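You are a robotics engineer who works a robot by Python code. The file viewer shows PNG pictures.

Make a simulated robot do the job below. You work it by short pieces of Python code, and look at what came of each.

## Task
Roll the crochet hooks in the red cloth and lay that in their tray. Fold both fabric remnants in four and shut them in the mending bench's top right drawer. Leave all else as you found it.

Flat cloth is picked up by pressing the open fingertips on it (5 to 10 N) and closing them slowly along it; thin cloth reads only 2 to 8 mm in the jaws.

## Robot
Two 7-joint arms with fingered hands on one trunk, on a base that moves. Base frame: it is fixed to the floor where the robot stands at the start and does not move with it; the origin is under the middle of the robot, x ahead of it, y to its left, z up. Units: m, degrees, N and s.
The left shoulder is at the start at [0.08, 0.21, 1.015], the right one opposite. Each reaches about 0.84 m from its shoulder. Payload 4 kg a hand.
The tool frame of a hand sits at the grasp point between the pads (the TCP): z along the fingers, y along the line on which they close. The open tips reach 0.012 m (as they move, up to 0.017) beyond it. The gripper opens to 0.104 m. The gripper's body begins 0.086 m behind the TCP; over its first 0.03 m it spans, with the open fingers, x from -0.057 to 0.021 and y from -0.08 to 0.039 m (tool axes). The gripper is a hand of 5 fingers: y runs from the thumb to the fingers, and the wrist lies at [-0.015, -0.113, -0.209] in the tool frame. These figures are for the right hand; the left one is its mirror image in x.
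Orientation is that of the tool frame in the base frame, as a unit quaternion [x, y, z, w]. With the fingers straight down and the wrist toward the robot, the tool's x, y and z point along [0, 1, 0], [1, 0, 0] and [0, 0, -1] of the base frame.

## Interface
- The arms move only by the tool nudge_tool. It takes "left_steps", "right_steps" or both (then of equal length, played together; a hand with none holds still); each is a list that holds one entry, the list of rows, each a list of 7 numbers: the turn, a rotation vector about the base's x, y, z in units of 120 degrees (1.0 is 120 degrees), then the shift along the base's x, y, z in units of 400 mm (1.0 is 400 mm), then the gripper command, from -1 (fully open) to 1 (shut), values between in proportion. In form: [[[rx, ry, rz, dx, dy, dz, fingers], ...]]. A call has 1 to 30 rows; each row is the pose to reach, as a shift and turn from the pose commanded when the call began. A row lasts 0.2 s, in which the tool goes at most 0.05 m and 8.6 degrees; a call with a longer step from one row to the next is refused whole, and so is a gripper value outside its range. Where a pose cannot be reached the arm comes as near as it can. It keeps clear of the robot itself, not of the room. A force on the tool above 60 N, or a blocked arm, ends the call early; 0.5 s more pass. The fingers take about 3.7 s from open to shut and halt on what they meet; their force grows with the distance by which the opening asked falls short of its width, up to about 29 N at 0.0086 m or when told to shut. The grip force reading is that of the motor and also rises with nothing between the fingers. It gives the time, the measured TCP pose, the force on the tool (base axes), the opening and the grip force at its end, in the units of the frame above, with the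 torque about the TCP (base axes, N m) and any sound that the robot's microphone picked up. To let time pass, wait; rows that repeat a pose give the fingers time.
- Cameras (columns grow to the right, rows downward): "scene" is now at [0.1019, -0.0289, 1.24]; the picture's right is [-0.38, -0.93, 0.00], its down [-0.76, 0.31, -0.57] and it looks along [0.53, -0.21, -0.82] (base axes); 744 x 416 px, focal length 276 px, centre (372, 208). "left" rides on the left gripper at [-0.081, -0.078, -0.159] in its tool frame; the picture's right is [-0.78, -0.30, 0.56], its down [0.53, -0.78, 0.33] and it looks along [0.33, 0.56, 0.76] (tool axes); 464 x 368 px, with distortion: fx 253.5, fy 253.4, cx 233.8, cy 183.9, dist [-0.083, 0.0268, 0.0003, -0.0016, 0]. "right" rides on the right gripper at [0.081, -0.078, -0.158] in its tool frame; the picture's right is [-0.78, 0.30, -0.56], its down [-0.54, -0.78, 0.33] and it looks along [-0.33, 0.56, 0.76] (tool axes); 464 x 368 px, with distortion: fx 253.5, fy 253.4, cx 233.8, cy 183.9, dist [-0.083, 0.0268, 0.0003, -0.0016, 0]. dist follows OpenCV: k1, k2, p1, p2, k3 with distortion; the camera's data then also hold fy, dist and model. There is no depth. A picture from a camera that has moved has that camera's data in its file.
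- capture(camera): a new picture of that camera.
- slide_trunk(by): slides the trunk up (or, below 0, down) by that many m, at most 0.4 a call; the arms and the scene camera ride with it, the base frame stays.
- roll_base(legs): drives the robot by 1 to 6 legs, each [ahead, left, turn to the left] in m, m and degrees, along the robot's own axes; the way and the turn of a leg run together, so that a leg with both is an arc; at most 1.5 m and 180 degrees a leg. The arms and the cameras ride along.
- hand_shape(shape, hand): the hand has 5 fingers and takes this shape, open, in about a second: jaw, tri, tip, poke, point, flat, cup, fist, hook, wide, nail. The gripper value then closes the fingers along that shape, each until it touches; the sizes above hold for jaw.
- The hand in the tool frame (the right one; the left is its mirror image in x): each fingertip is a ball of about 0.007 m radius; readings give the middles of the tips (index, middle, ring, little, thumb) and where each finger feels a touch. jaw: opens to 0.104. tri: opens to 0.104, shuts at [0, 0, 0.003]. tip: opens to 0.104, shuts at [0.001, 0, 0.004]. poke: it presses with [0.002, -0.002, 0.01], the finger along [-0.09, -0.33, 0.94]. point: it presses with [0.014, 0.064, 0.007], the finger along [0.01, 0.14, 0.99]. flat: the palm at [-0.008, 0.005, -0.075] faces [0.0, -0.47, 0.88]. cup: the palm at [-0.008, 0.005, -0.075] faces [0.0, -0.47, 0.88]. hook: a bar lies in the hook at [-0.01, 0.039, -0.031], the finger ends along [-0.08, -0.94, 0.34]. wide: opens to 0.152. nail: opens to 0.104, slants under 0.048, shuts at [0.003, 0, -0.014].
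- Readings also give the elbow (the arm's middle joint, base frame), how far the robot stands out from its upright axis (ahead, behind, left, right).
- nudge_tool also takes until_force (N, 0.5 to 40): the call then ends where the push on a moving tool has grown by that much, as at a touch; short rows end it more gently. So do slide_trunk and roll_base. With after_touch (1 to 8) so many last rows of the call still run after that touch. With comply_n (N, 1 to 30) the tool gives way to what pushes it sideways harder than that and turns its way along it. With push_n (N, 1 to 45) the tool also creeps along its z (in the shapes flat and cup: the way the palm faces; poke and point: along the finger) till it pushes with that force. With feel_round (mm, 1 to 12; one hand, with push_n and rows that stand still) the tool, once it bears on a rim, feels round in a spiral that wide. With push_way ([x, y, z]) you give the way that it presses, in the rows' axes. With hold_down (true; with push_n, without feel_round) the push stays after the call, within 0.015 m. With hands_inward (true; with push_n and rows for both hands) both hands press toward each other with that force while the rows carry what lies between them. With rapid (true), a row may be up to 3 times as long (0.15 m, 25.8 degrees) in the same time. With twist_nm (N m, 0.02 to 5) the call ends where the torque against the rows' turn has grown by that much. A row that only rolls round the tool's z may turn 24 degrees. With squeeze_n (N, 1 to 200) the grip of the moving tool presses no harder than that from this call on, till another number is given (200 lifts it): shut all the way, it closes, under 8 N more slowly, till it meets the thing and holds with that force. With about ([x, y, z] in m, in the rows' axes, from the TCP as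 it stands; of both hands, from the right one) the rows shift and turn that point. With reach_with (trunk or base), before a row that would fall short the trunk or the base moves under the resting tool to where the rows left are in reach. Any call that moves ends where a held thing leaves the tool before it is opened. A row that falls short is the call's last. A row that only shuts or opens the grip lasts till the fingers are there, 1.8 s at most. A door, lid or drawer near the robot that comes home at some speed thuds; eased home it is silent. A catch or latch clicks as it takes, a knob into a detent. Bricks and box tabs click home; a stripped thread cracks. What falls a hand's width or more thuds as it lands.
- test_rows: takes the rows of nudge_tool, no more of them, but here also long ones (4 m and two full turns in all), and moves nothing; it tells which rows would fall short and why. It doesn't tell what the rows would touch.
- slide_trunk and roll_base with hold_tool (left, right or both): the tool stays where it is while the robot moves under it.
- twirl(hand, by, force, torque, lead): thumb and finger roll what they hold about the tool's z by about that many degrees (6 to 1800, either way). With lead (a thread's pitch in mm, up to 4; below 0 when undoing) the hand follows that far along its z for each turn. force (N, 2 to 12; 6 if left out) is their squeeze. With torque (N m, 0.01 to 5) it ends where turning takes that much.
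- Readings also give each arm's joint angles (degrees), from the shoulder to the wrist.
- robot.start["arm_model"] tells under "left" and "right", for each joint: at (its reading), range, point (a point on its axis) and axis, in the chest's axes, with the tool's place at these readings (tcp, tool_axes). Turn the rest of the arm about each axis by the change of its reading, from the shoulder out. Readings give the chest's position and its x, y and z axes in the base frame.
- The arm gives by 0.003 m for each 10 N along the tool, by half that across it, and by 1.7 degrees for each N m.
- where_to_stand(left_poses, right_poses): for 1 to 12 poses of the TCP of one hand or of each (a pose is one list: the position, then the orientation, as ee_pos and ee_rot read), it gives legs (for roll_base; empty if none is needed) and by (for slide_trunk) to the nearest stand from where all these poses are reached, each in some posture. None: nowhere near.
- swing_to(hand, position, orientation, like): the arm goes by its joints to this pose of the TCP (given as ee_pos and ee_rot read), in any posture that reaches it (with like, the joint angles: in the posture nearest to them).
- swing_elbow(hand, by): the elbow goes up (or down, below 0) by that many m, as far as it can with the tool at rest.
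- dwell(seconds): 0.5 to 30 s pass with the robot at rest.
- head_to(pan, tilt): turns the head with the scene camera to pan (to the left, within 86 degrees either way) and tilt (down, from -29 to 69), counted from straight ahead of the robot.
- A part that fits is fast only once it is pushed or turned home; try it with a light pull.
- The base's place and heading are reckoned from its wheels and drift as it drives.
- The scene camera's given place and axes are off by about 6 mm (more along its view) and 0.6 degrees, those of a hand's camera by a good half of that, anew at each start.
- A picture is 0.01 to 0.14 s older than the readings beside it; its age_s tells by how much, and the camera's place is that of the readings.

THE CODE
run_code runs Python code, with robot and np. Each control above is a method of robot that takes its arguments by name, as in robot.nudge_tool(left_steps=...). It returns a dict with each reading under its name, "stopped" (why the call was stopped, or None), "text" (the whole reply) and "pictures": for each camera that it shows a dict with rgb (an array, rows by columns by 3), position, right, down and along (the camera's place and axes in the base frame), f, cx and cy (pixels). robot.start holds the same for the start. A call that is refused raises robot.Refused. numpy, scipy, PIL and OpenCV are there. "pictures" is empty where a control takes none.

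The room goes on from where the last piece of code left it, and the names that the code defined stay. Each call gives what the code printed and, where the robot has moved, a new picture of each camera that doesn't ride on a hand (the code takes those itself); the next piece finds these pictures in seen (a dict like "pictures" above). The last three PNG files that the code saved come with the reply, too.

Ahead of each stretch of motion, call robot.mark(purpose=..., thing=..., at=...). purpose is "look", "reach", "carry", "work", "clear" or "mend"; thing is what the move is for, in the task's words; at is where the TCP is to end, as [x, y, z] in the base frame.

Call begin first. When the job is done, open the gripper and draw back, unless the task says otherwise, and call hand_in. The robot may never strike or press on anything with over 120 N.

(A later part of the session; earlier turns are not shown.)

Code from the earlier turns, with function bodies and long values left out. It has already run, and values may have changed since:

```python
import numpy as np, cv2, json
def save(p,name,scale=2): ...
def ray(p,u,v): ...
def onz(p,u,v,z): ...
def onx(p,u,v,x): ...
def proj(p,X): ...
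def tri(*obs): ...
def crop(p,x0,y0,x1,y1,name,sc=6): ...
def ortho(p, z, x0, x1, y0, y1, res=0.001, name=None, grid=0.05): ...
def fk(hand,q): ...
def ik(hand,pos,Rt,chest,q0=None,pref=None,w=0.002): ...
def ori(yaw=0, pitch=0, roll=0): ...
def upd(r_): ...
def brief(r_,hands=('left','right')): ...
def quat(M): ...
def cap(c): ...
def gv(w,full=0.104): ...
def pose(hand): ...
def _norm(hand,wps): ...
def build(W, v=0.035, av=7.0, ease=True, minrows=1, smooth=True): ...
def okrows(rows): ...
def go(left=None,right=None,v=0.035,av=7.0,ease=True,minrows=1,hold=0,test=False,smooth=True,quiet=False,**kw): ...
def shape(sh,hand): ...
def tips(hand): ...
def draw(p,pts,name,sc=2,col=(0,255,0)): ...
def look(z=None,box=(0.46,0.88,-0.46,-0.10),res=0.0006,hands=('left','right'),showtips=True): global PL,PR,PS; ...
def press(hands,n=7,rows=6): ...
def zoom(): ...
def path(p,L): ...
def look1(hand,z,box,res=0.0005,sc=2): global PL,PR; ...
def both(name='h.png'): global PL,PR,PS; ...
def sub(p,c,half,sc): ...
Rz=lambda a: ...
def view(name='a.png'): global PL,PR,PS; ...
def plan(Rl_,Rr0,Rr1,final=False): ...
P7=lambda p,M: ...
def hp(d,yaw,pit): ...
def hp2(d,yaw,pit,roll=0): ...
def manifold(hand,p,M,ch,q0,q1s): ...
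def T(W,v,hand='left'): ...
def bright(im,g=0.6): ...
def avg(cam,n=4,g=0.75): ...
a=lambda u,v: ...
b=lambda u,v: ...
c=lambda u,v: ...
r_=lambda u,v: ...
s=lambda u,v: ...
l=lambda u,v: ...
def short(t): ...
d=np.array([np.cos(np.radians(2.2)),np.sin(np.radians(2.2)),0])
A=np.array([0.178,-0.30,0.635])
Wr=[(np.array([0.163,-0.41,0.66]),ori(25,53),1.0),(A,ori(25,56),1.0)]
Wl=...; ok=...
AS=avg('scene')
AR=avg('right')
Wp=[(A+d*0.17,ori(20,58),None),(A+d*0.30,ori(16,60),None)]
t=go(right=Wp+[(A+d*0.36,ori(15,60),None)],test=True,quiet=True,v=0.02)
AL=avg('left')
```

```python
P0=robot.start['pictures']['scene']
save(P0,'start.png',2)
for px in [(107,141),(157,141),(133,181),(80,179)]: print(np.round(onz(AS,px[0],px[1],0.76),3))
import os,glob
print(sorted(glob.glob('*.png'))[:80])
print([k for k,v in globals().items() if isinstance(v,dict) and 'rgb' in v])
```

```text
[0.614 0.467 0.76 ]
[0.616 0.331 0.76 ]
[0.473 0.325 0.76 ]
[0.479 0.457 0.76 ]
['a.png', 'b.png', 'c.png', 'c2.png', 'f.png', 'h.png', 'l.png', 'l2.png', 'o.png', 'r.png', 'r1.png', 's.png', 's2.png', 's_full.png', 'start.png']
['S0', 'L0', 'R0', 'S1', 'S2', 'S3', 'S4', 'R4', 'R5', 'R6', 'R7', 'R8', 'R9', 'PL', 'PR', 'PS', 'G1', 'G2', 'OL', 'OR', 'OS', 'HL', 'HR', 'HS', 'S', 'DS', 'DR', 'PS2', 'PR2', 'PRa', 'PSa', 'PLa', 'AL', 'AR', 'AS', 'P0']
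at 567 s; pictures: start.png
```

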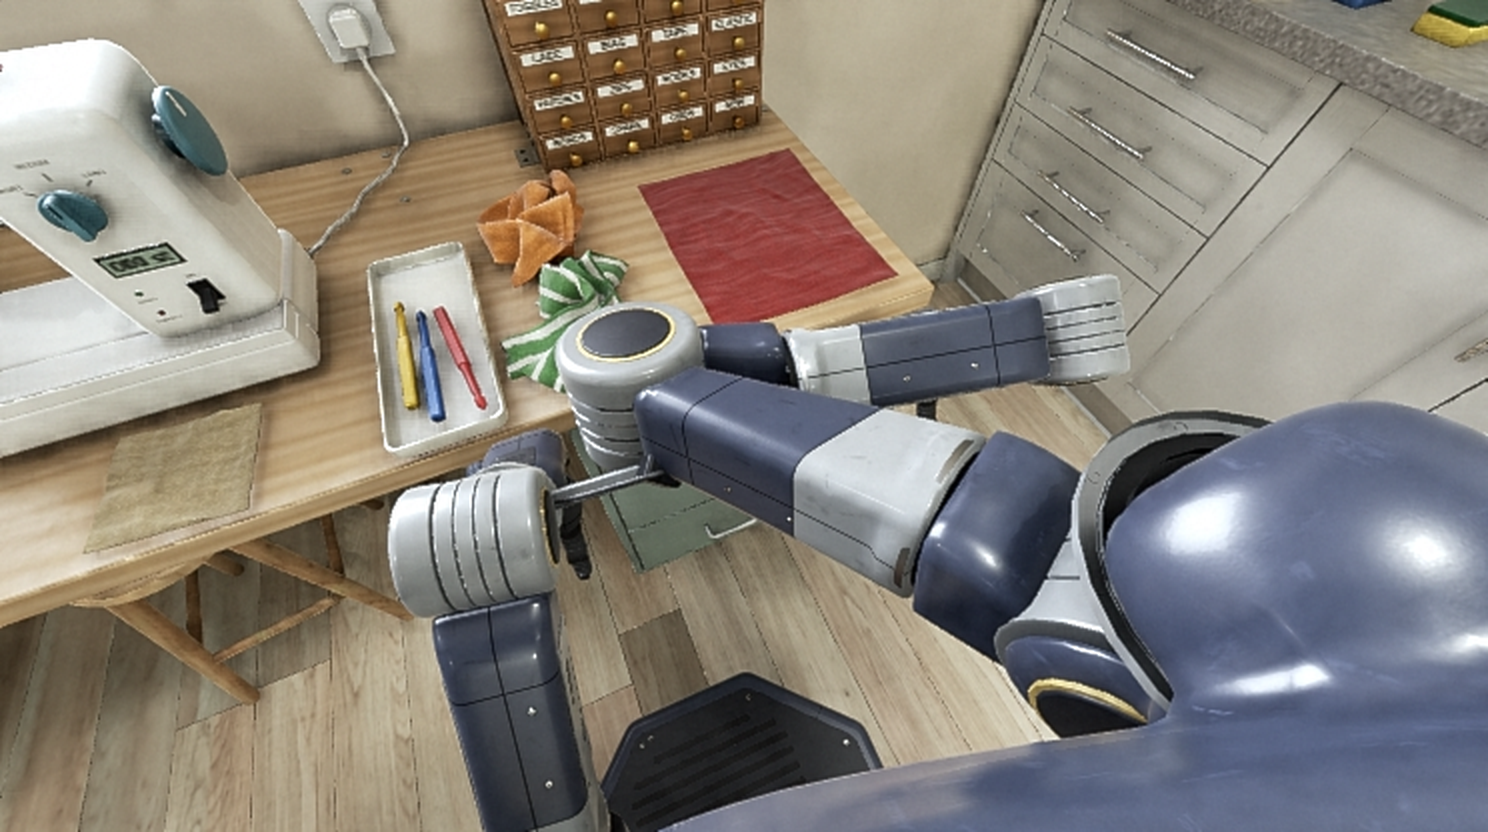

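```python
import io,contextlib
for yaw,pit,dz in [(8,60,0),(0,60,0),(8,66,0),(15,68,0),(8,55,0),(0,66,0)]:
    Wp=[(A+d*0.17,ori((25+yaw)/2,(56+pit)/2),None),(A+d*0.30+[0,0,dz],ori(yaw,pit),None),(A+d*0.375+[0,0,dz],None,None)]
    with contextlib.redirect_stdout(io.StringIO()):
        t=go(right=Wp,test=True,quiet=True,v=0.016)
    print(yaw,pit,t['text'][:170].replace('\n',' | '))
```

```text
8 60 right hand would fall short: row 25, 26 (row 25: joint 1 at its end (1 is at the shoulder); short by 0.006 m and 0.0 degrees; another posture of the arm reaches the last 
0 60 right hand would fall short: row 25, 26 (row 25: joint 1, 7 at its end (1 is at the shoulder); short by 0.013 m and 0.0 degrees; another posture of the arm reaches the la
8 66 right hand would fall short: row 24, 25, 26 (row 24: joint 1, 7 at its end (1 is at the shoulder); short by 0.007 m and 0.0 degrees; another posture of the arm reaches th
15 68 right hand would fall short: row 23, 24, 25, 26 (row 23: joint 1 at its end (1 is at the shoulder); short by 0.006 m and 0.0 degrees; another posture of the arm reaches t
8 55 every row is in reach | right fingertips at the last pose, as now bent (base frame): [[0.556, -0.281, 0.634], [0.508, -0.3, 0.662], [0.504, -0.318, 0.664], [0.5, -0.329, 0.
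0 66 right hand would fall short: row 23, 24, 25, 26 (row 23: joint 1, 7 at its end (1 is at the shoulder); short by 0.009 m and 0.0 degrees; another posture of the arm reache
at 570 s; pictures: scene
```

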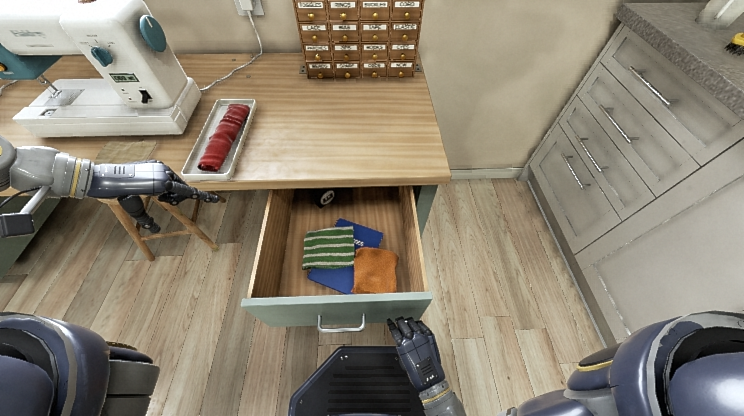

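```python
ok=None
for yaw,pit,dz in [(10,55,-0.025),(10,53,-0.028),(10,51,-0.03)]:
    B=A+[0,0,dz]
    Wp=[(B+d*0.018,ori(24,56),None),(B+d*0.17,ori((25+yaw)/2,(56+pit)/2),None),(B+d*0.30,ori(yaw,pit),None)]
    with contextlib.redirect_stdout(io.StringIO()):
        t=go(right=Wp+[(B+d*0.37,None,None)],test=True,quiet=True,v=0.016)
    print(yaw,pit,t['text'][:170].replace('\n',' | '))
    if t['text'].startswith('every row'): ok=Wp; break
if ok is not None:
    robot.mark(purpose='work',thing="mending bench's top right drawer",at=(B+d*0.345).tolist())
    r=go(right=ok,v=0.016,until_force=24)
    print(r['text'][:900])
AS=avg('scene'); AR=avg('right')
crop(AS,240,150,480,330,'s.png',5); save(AR,'r.png',2); save(avg('left'),'l.png',2)
```

```text
10 55 right hand would fall short: row 25, 26 (row 25: joint 1 at its end (1 is at the shoulder); short by 0.006 m and 0.0 degrees; another posture of the arm reaches the last 
10 53 right hand would fall short: row 26, 27 (row 26: joint 1 at its end (1 is at the shoulder); short by 0.004 m and 0.0 degrees; another posture of the arm reaches the last 
10 51 right hand would fall short: row 27 (row 27: joint 1 at its end (1 is at the shoulder); short by 0.007 m and 0.0 degrees; another posture of the arm reaches the last pose
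at 577 s; pictures: scene, s.png, r.png, l.png
```

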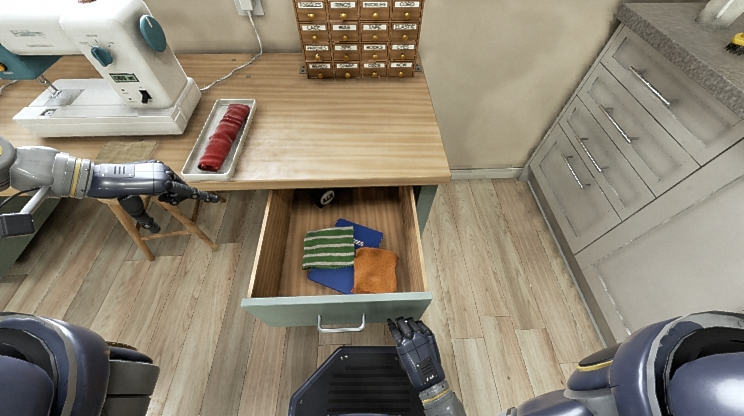

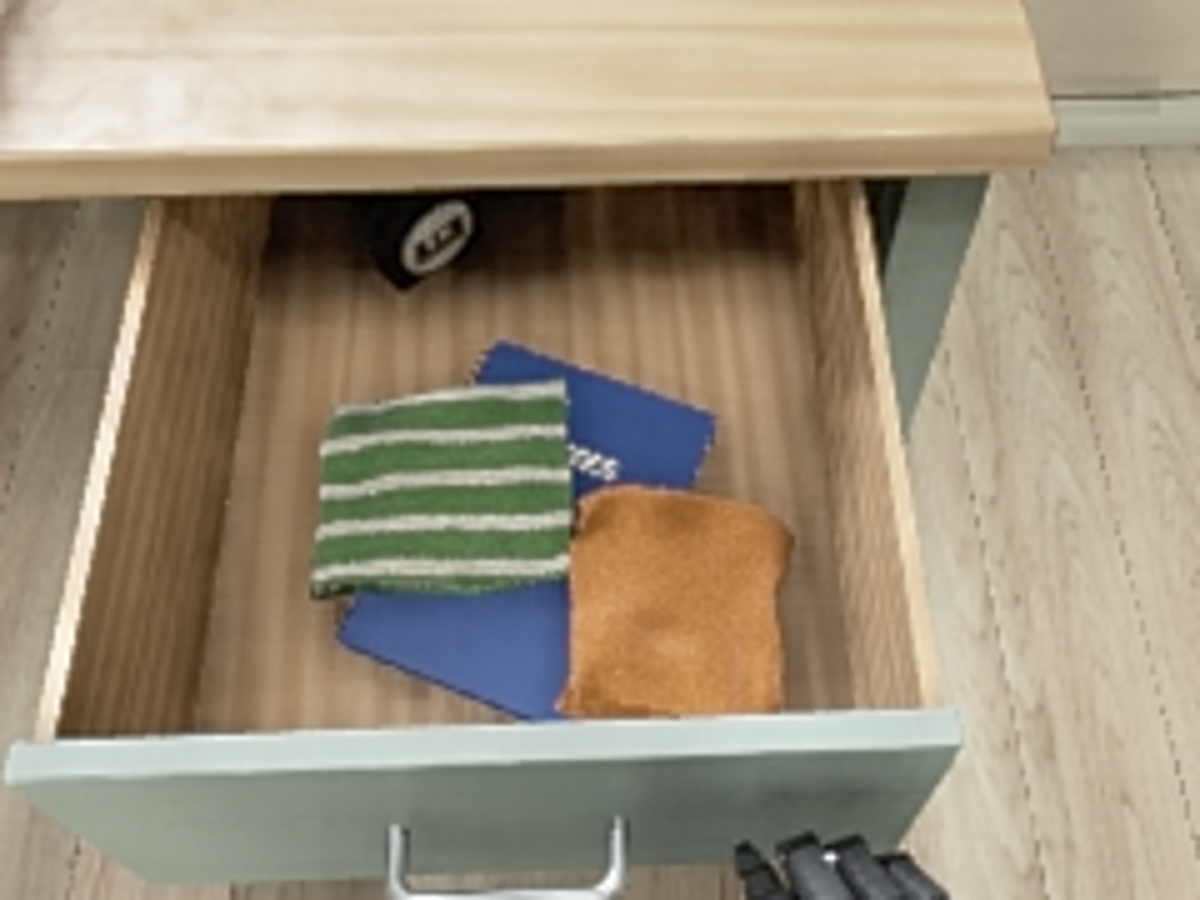

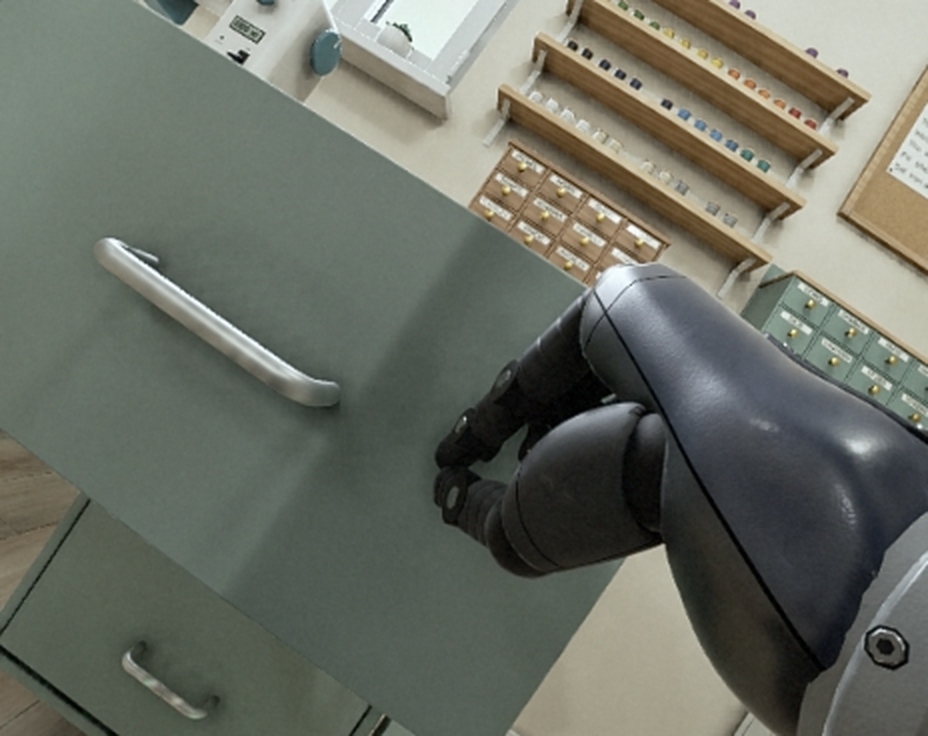

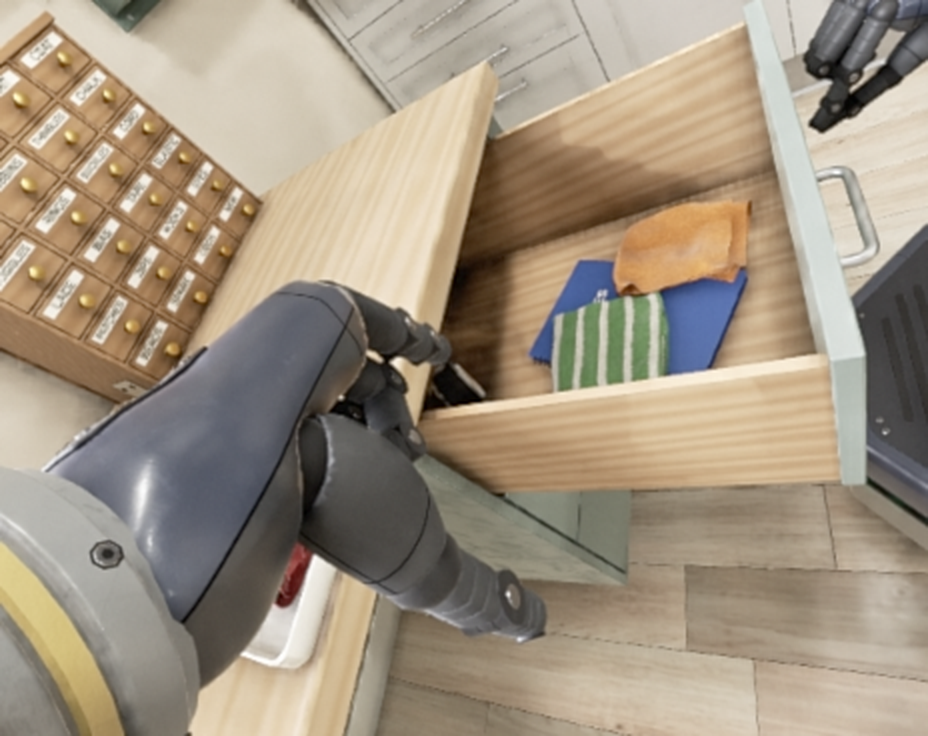

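```python
yaw,pit,dz=10,52,-0.028
B=A+[0,0,dz]
Wp=[(B+d*0.018,ori(24,56),None),(B+d*0.17,ori((25+yaw)/2,(56+pit)/2),None),(B+d*0.305,ori(yaw,pit),None)]
t=go(right=Wp+[(B+d*0.356,None,None)],test=True,quiet=True,v=0.016)
if t['text'].startswith('every row'):
    robot.mark(purpose='work',thing="mending bench's top right drawer",at=(B+d*0.345).tolist())
    r=go(right=Wp,v=0.016,until_force=24)
    print(r['text'][:1200])
AS=avg('scene'); AR=avg('right')
crop(AS,240,150,480,330,'s.png',5); save(AR,'r.png',2); save(avg('left'),'l.png',2)
```

```text
every row is in reach
right fingertips at the last pose, as now bent (base frame): [[0.537, -0.281, 0.606], [0.491, -0.302, 0.636], [0.488, -0.32, 0.639], [0.485, -0.332, 0.642], [0.53, -0.288, 0.599]]
t 592.7 stopped None {}
  right pos [ 0.4801 -0.2866  0.607 ] F [-8.6, -1.2, 1.8] w 0.0095 gf 3.3 q [95.3, -39.6, -55.1, 67.7, 97.3, -45.9, -149.4] elb [0.024, -0.261, 0.823]
  extra {'right_touch': [[-0.0005, 0.0006, 0.0066], None, None, None, None], "right joints allow a turn about the tool's z of": [80.0, -60.0]}
clock: 592.7
left_ee_pos: [0.33, 0.1005, 0.8399]
left_ee_rot: [0.967, 0.24, -0.005, 0.089]
left_contact_force: [-1.5, 1.0, 0.4]
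left_ft_torque: [-0.14, 0.06, 0.26]
left_gripper_width: 0.0969
left_finger_force: 0.1
left_shape: tip
left_fingertips: [[0.0001, 0.0588, 0.0019], [0.0074, -0.004, -0.0469], [0.0247, -0.0068, -0.0567], [0.0351, -0.0081, -0.0619], [-0.0007, -0.059, 0.0008]]
left_joint angles: [93.0, 87.8, -92.1, 92.5, -47.7, 71.2, 109.6]
left_elbow: [-0.018, 0.257, 1.036]
right_ee_pos: [0.4801, -0.2866, 0.607]
right_ee_rot: [0.575, 0.69, 0.339, 0.279]
right_contact_force: [-8.6, -1.2, 1.8]
right_ft_torque: [-0.17, 0.23, 0.3]
right_gripper_width: 0.0095
right_finger_force: 3.3
right_shape: tip
right_fingertips: [[0.0037, 0.0003, 0.0009], [-0.0082, -0.0046, -0.0537], [-0.025, -0.0059, -0.06], [-0.0355, -0.0067, -0.0657], [-0.0026, -0.0103, 0.0014]]
right_touch: [[-0.0005, 0.0006, 0.0066], -, -, -, -]
right_joint angles: [95.3, -39.6, -55.1, 67.7, 97.3, -45.9, -149.4]
right_elbow: [0.024, -0.261, 0.823]
right joints allow a turn about the tool's z of: [80.0, -60.0]
trunk travel left (down, up): [-0.422, 0.418]
robot x, y, heading: [-0.0584, -0.2527, 0.4]
stands out: [0.55, 0.27
at 597 s; pictures: scene, s.png, r.png, l.png
```

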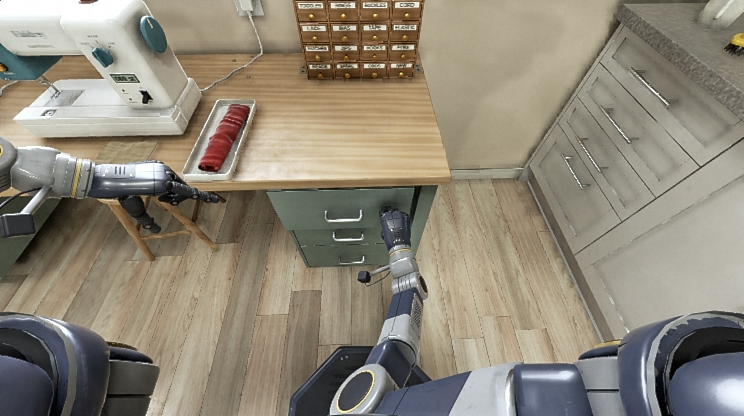

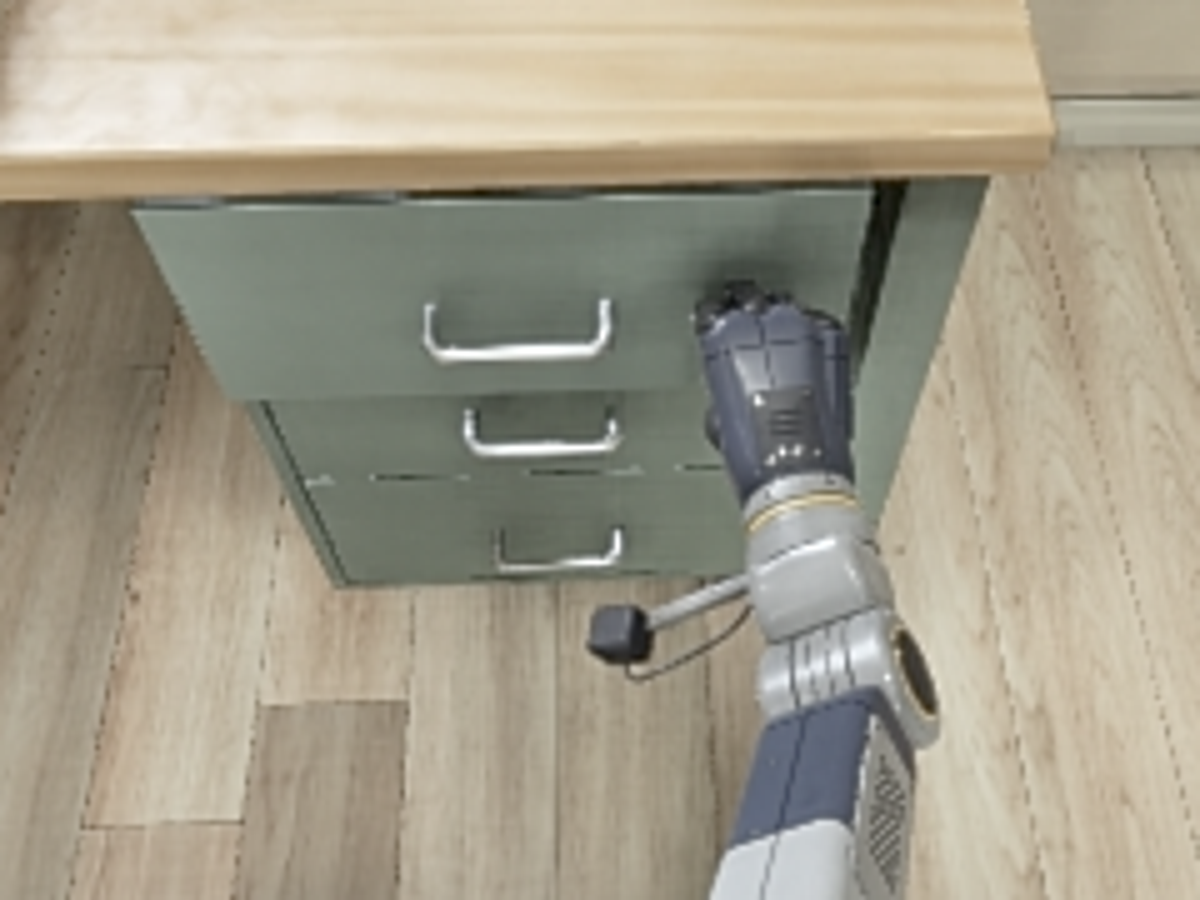

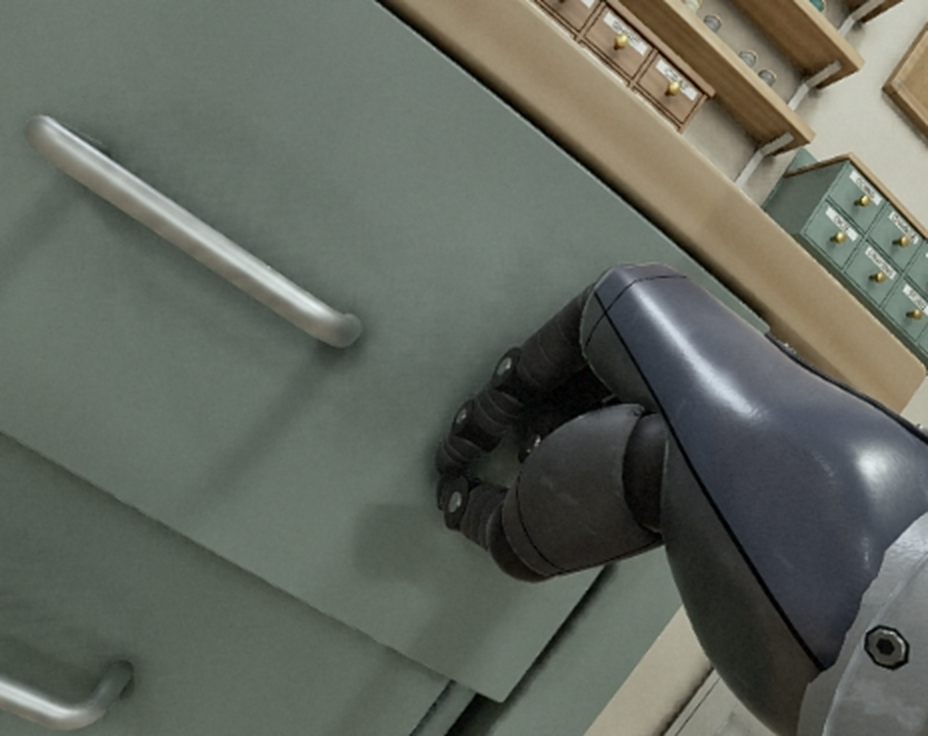

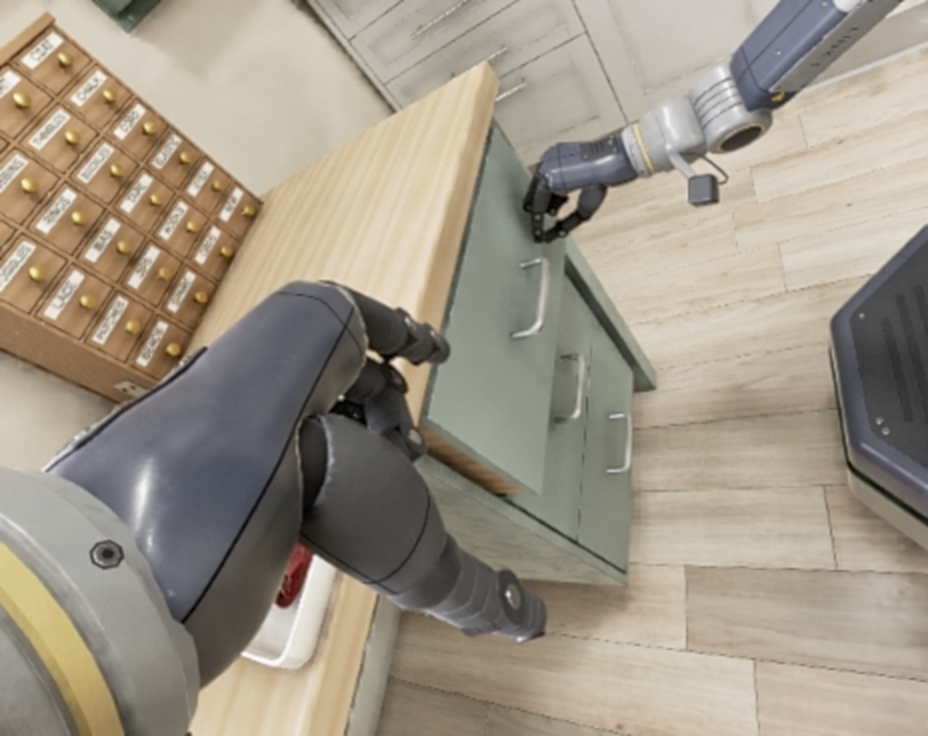

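```python
p0,M0=pose('right')
ok=None
for ext in [0.062,0.056,0.05]:
    W=[(p0+d*ext+[0,0,0.003],ori(9,51),None)]
    t=go(right=W,test=True,quiet=True,v=0.004)
    if t['text'].startswith('every row'): ok=W; break
print(ext)
if ok is not None:
    r=go(right=ok,v=0.004,until_force=9)
    print([l for l in r['text'].split('\n') if 'sound' in l.lower() or 'click' in l or 'thud' in l or 'stop' in l])
AS=avg('scene'); AR=avg('right')
crop(AS,240,150,480,330,'s.png',5); save(AR,'r.png',2); AL=avg('left'); crop(AL,190,40,350,300,'l.png',4)
```

```text
every row is in reach
right fingertips at the last pose, as now bent (base frame): [[0.546, -0.282, 0.609], [0.503, -0.3, 0.64], [0.499, -0.318, 0.643], [0.495, -0.33, 0.646], [0.54, -0.289, 0.602]]
0.062
t 603.0 stopped stopped in row 16 (right hand): the force on the tool changed by as much as was asked; the commanded pose now lies on the row's line, as far along as the tool got {'heard': 'thud'}
  right pos [ 0.5276 -0.2847  0.6091] F [-10.9, -2.1, 0.6] w 0.0078 gf 2.9 q [104.6, -36.7, -69.9, 60.9, 102.9, -37.8, -152.7] elb [0.051, -0.278, 0.811]
  extra {'right_touch': [[0.001, -0.003, 0.007], None, None, None, None], "right joints allow a turn about the tool's z of": [50.0, -20.0], 'heard': 'thud', 'stopped in row 16 (right hand)': "the force on the tool changed by as much as was asked; the commanded pose now lies on the row's line, as far along as the tool got"}
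['heard: thud', "stopped in row 16 (right hand): the force on the tool changed by as much as was asked; the commanded pose now lies on the row's line, as far along as the tool got"]
at 607 s; pictures: scene, s.png, r.png, l.png
```

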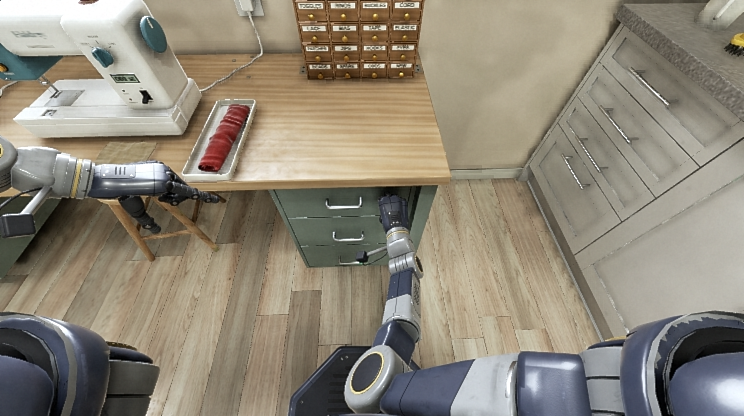

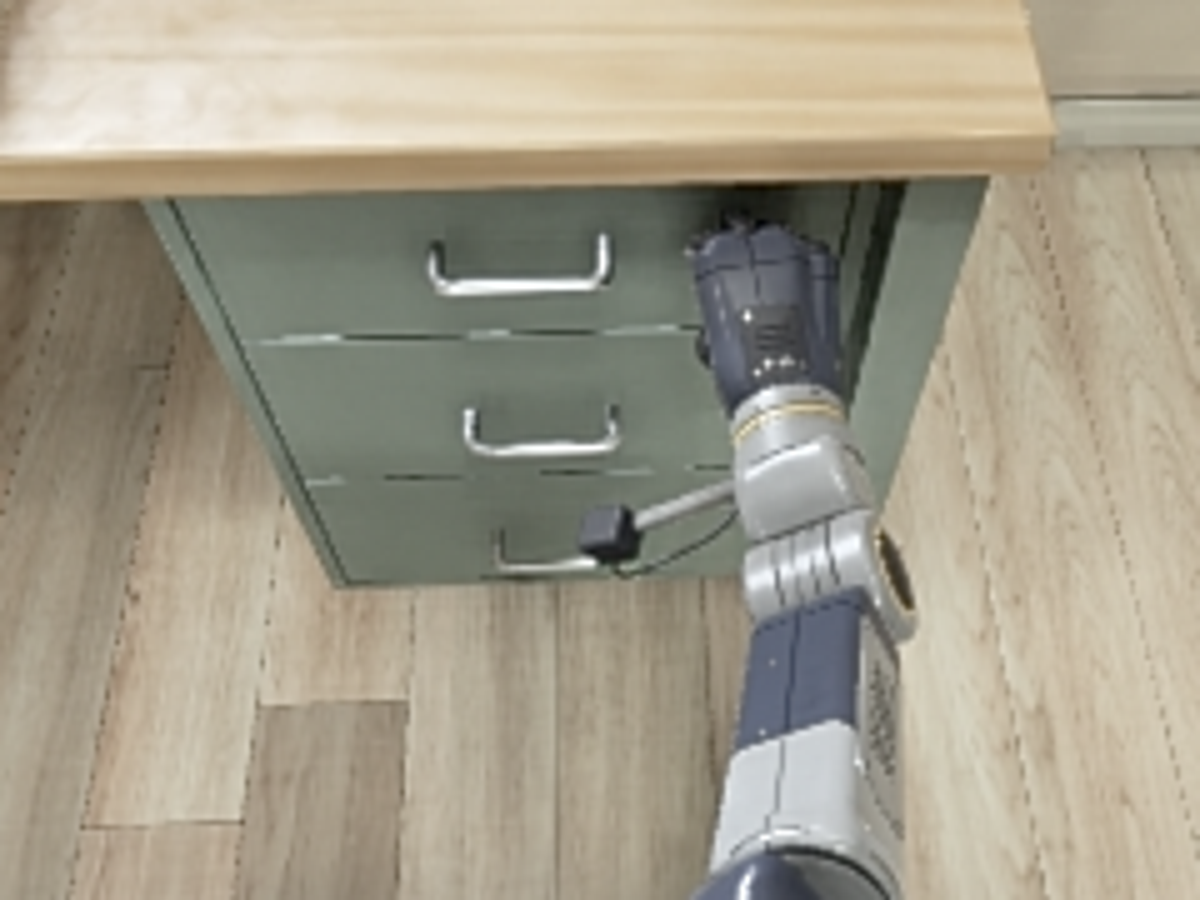

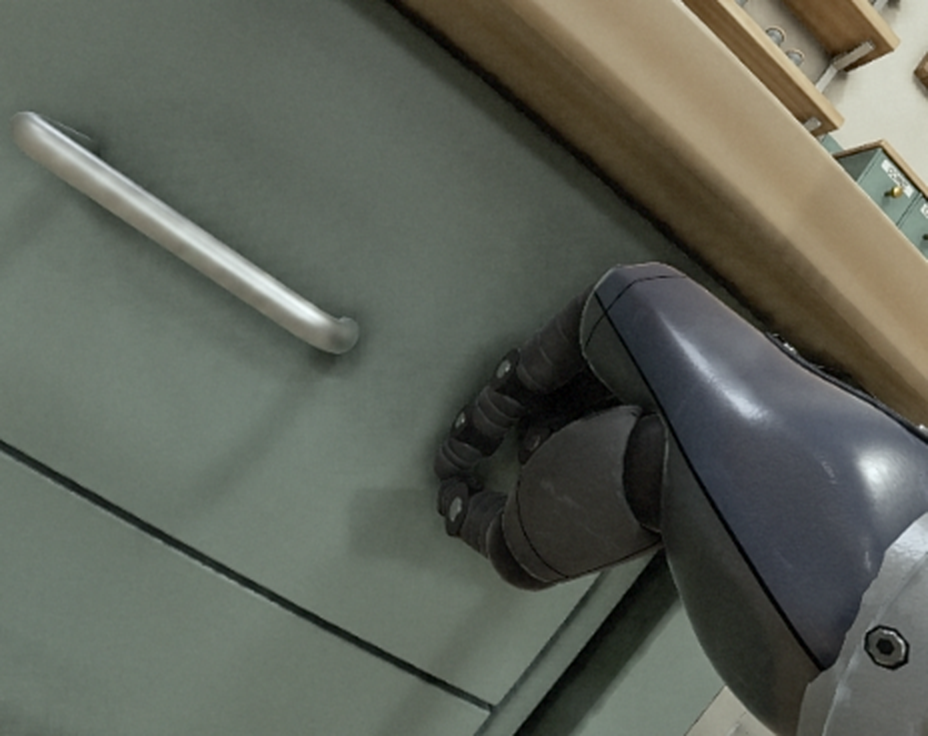

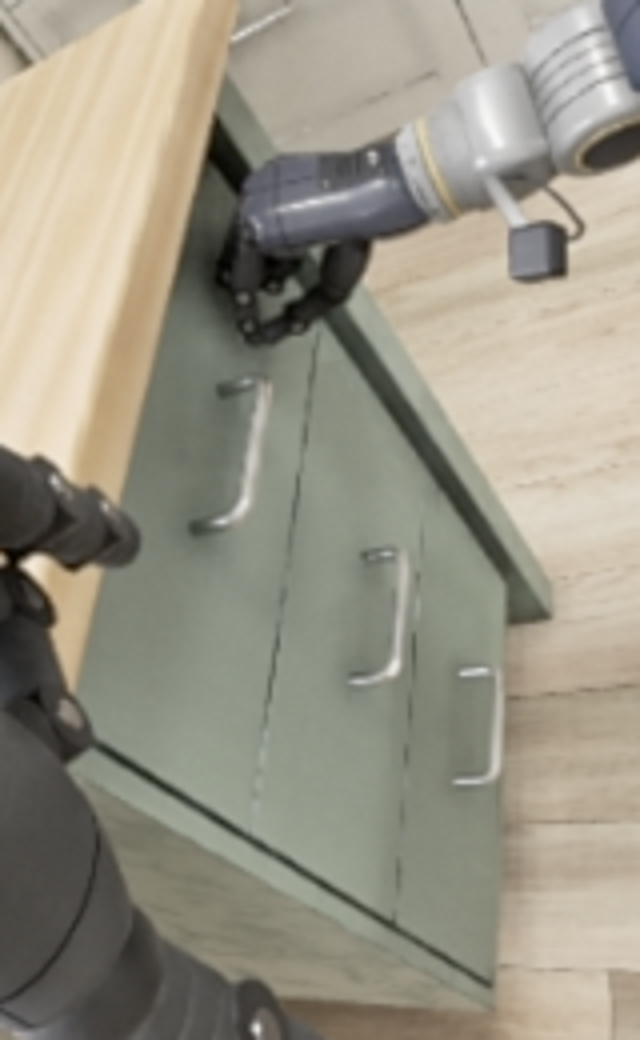

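```python
p0,M0=pose('right')
ok=None
for E,oo in [(np.array([0.30,-0.40,0.68]),ori(18,50)),(np.array([0.32,-0.32,0.65]),ori(16,53))]:
    W=[(p0-d*0.05,None,None),(E,oo,-1)]
    t=go(right=W,test=True,quiet=True,v=0.025)
    if t['text'].startswith('every row'): ok=W; break
if ok is not None:
    robot.mark(purpose='clear',thing="mending bench's top right drawer",at=E.tolist())
    r=go(right=ok,v=0.025)
AS=avg('scene'); AR=avg('right')
save(AS,'s_full.png',2); crop(AS,170,85,280,195,'s.png',9); save(AR,'r.png',2)
```

```text
every row is in reach
right fingertips at the last pose, as now bent (base frame): [[0.301, -0.398, 0.677], [0.264, -0.422, 0.711], [0.263, -0.44, 0.714], [0.261, -0.452, 0.717], [0.297, -0.406, 0.67]]
t 613.0 stopped None {}
  right pos [ 0.3025 -0.4009  0.6801] F [-0.8, -3.0, 1.9] w 0.0911 gf 0.1 q [69.6, -44.9, -10.5, 106.7, 85.9, -75.6, -117.4] elb [-0.06, -0.252, 0.849]
  extra {"right joints allow a turn about the tool's z of": [50.0, 0.0]}
at 616 s; pictures: scene, s_full.png, s.png, r.png
```

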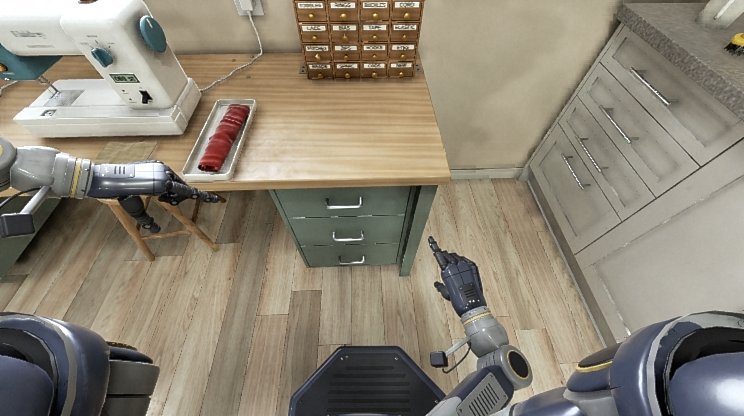

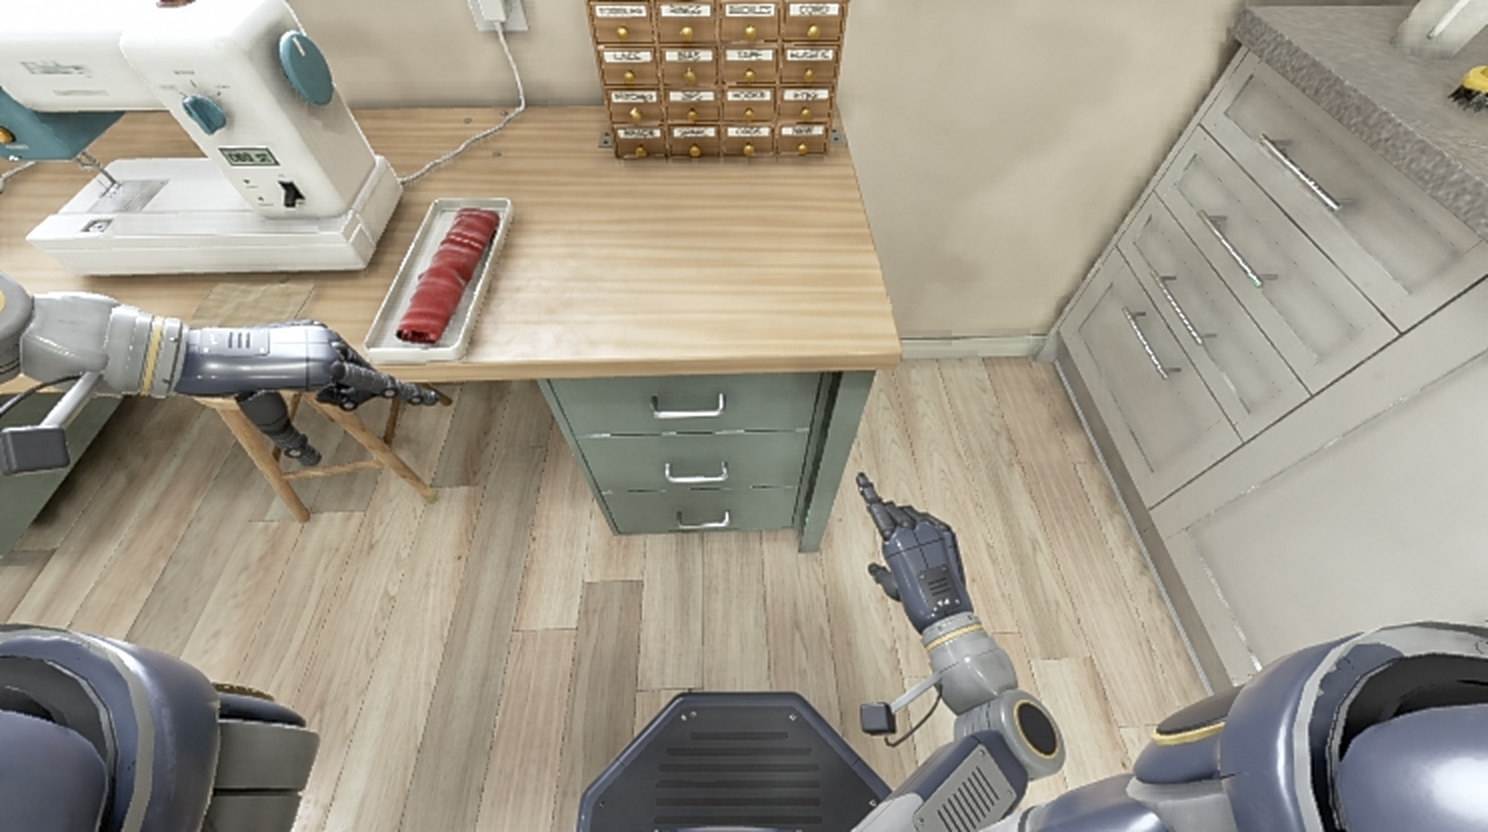

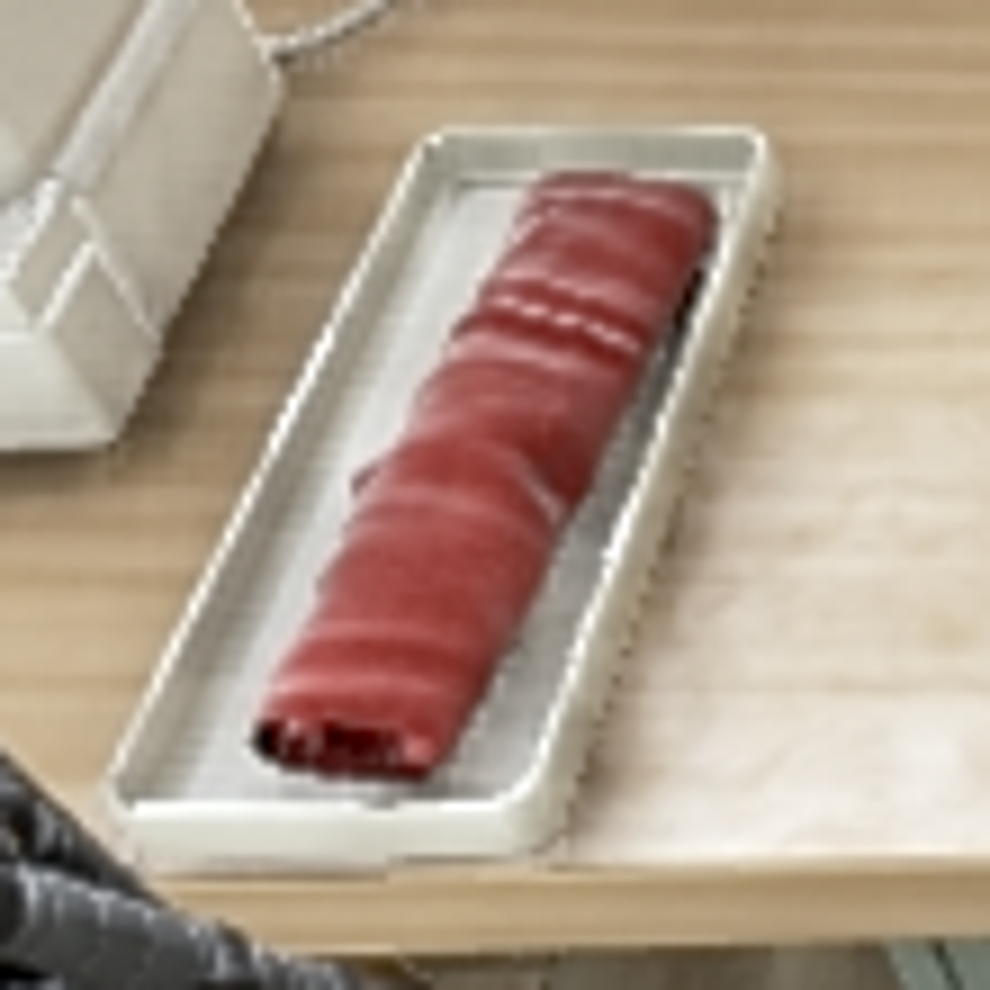

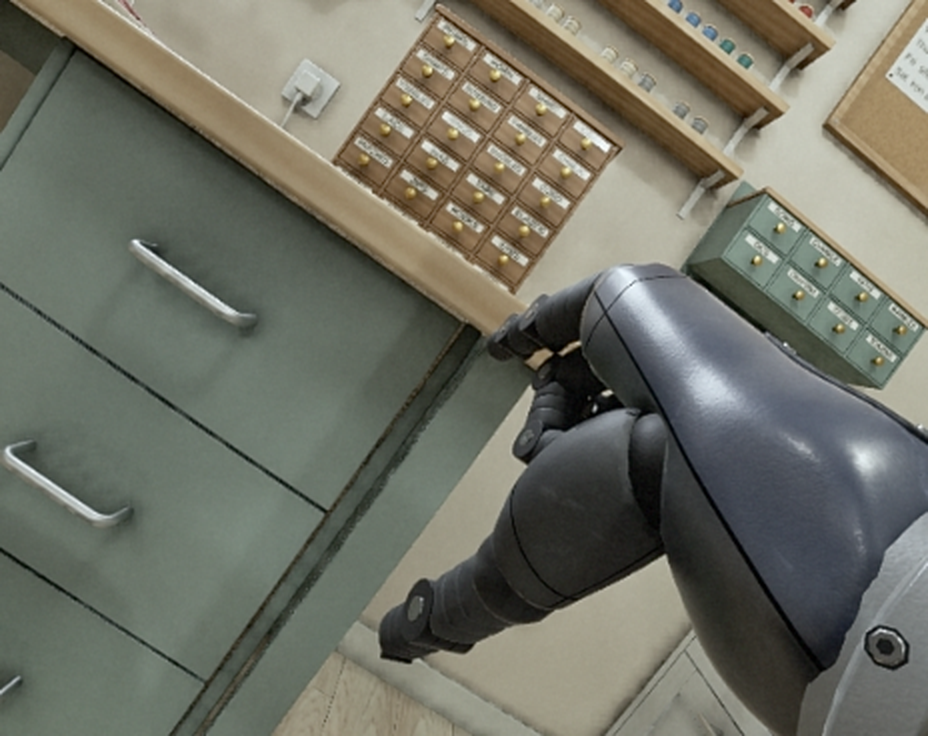

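Request:
hand_in()

```text
Handed in.
```

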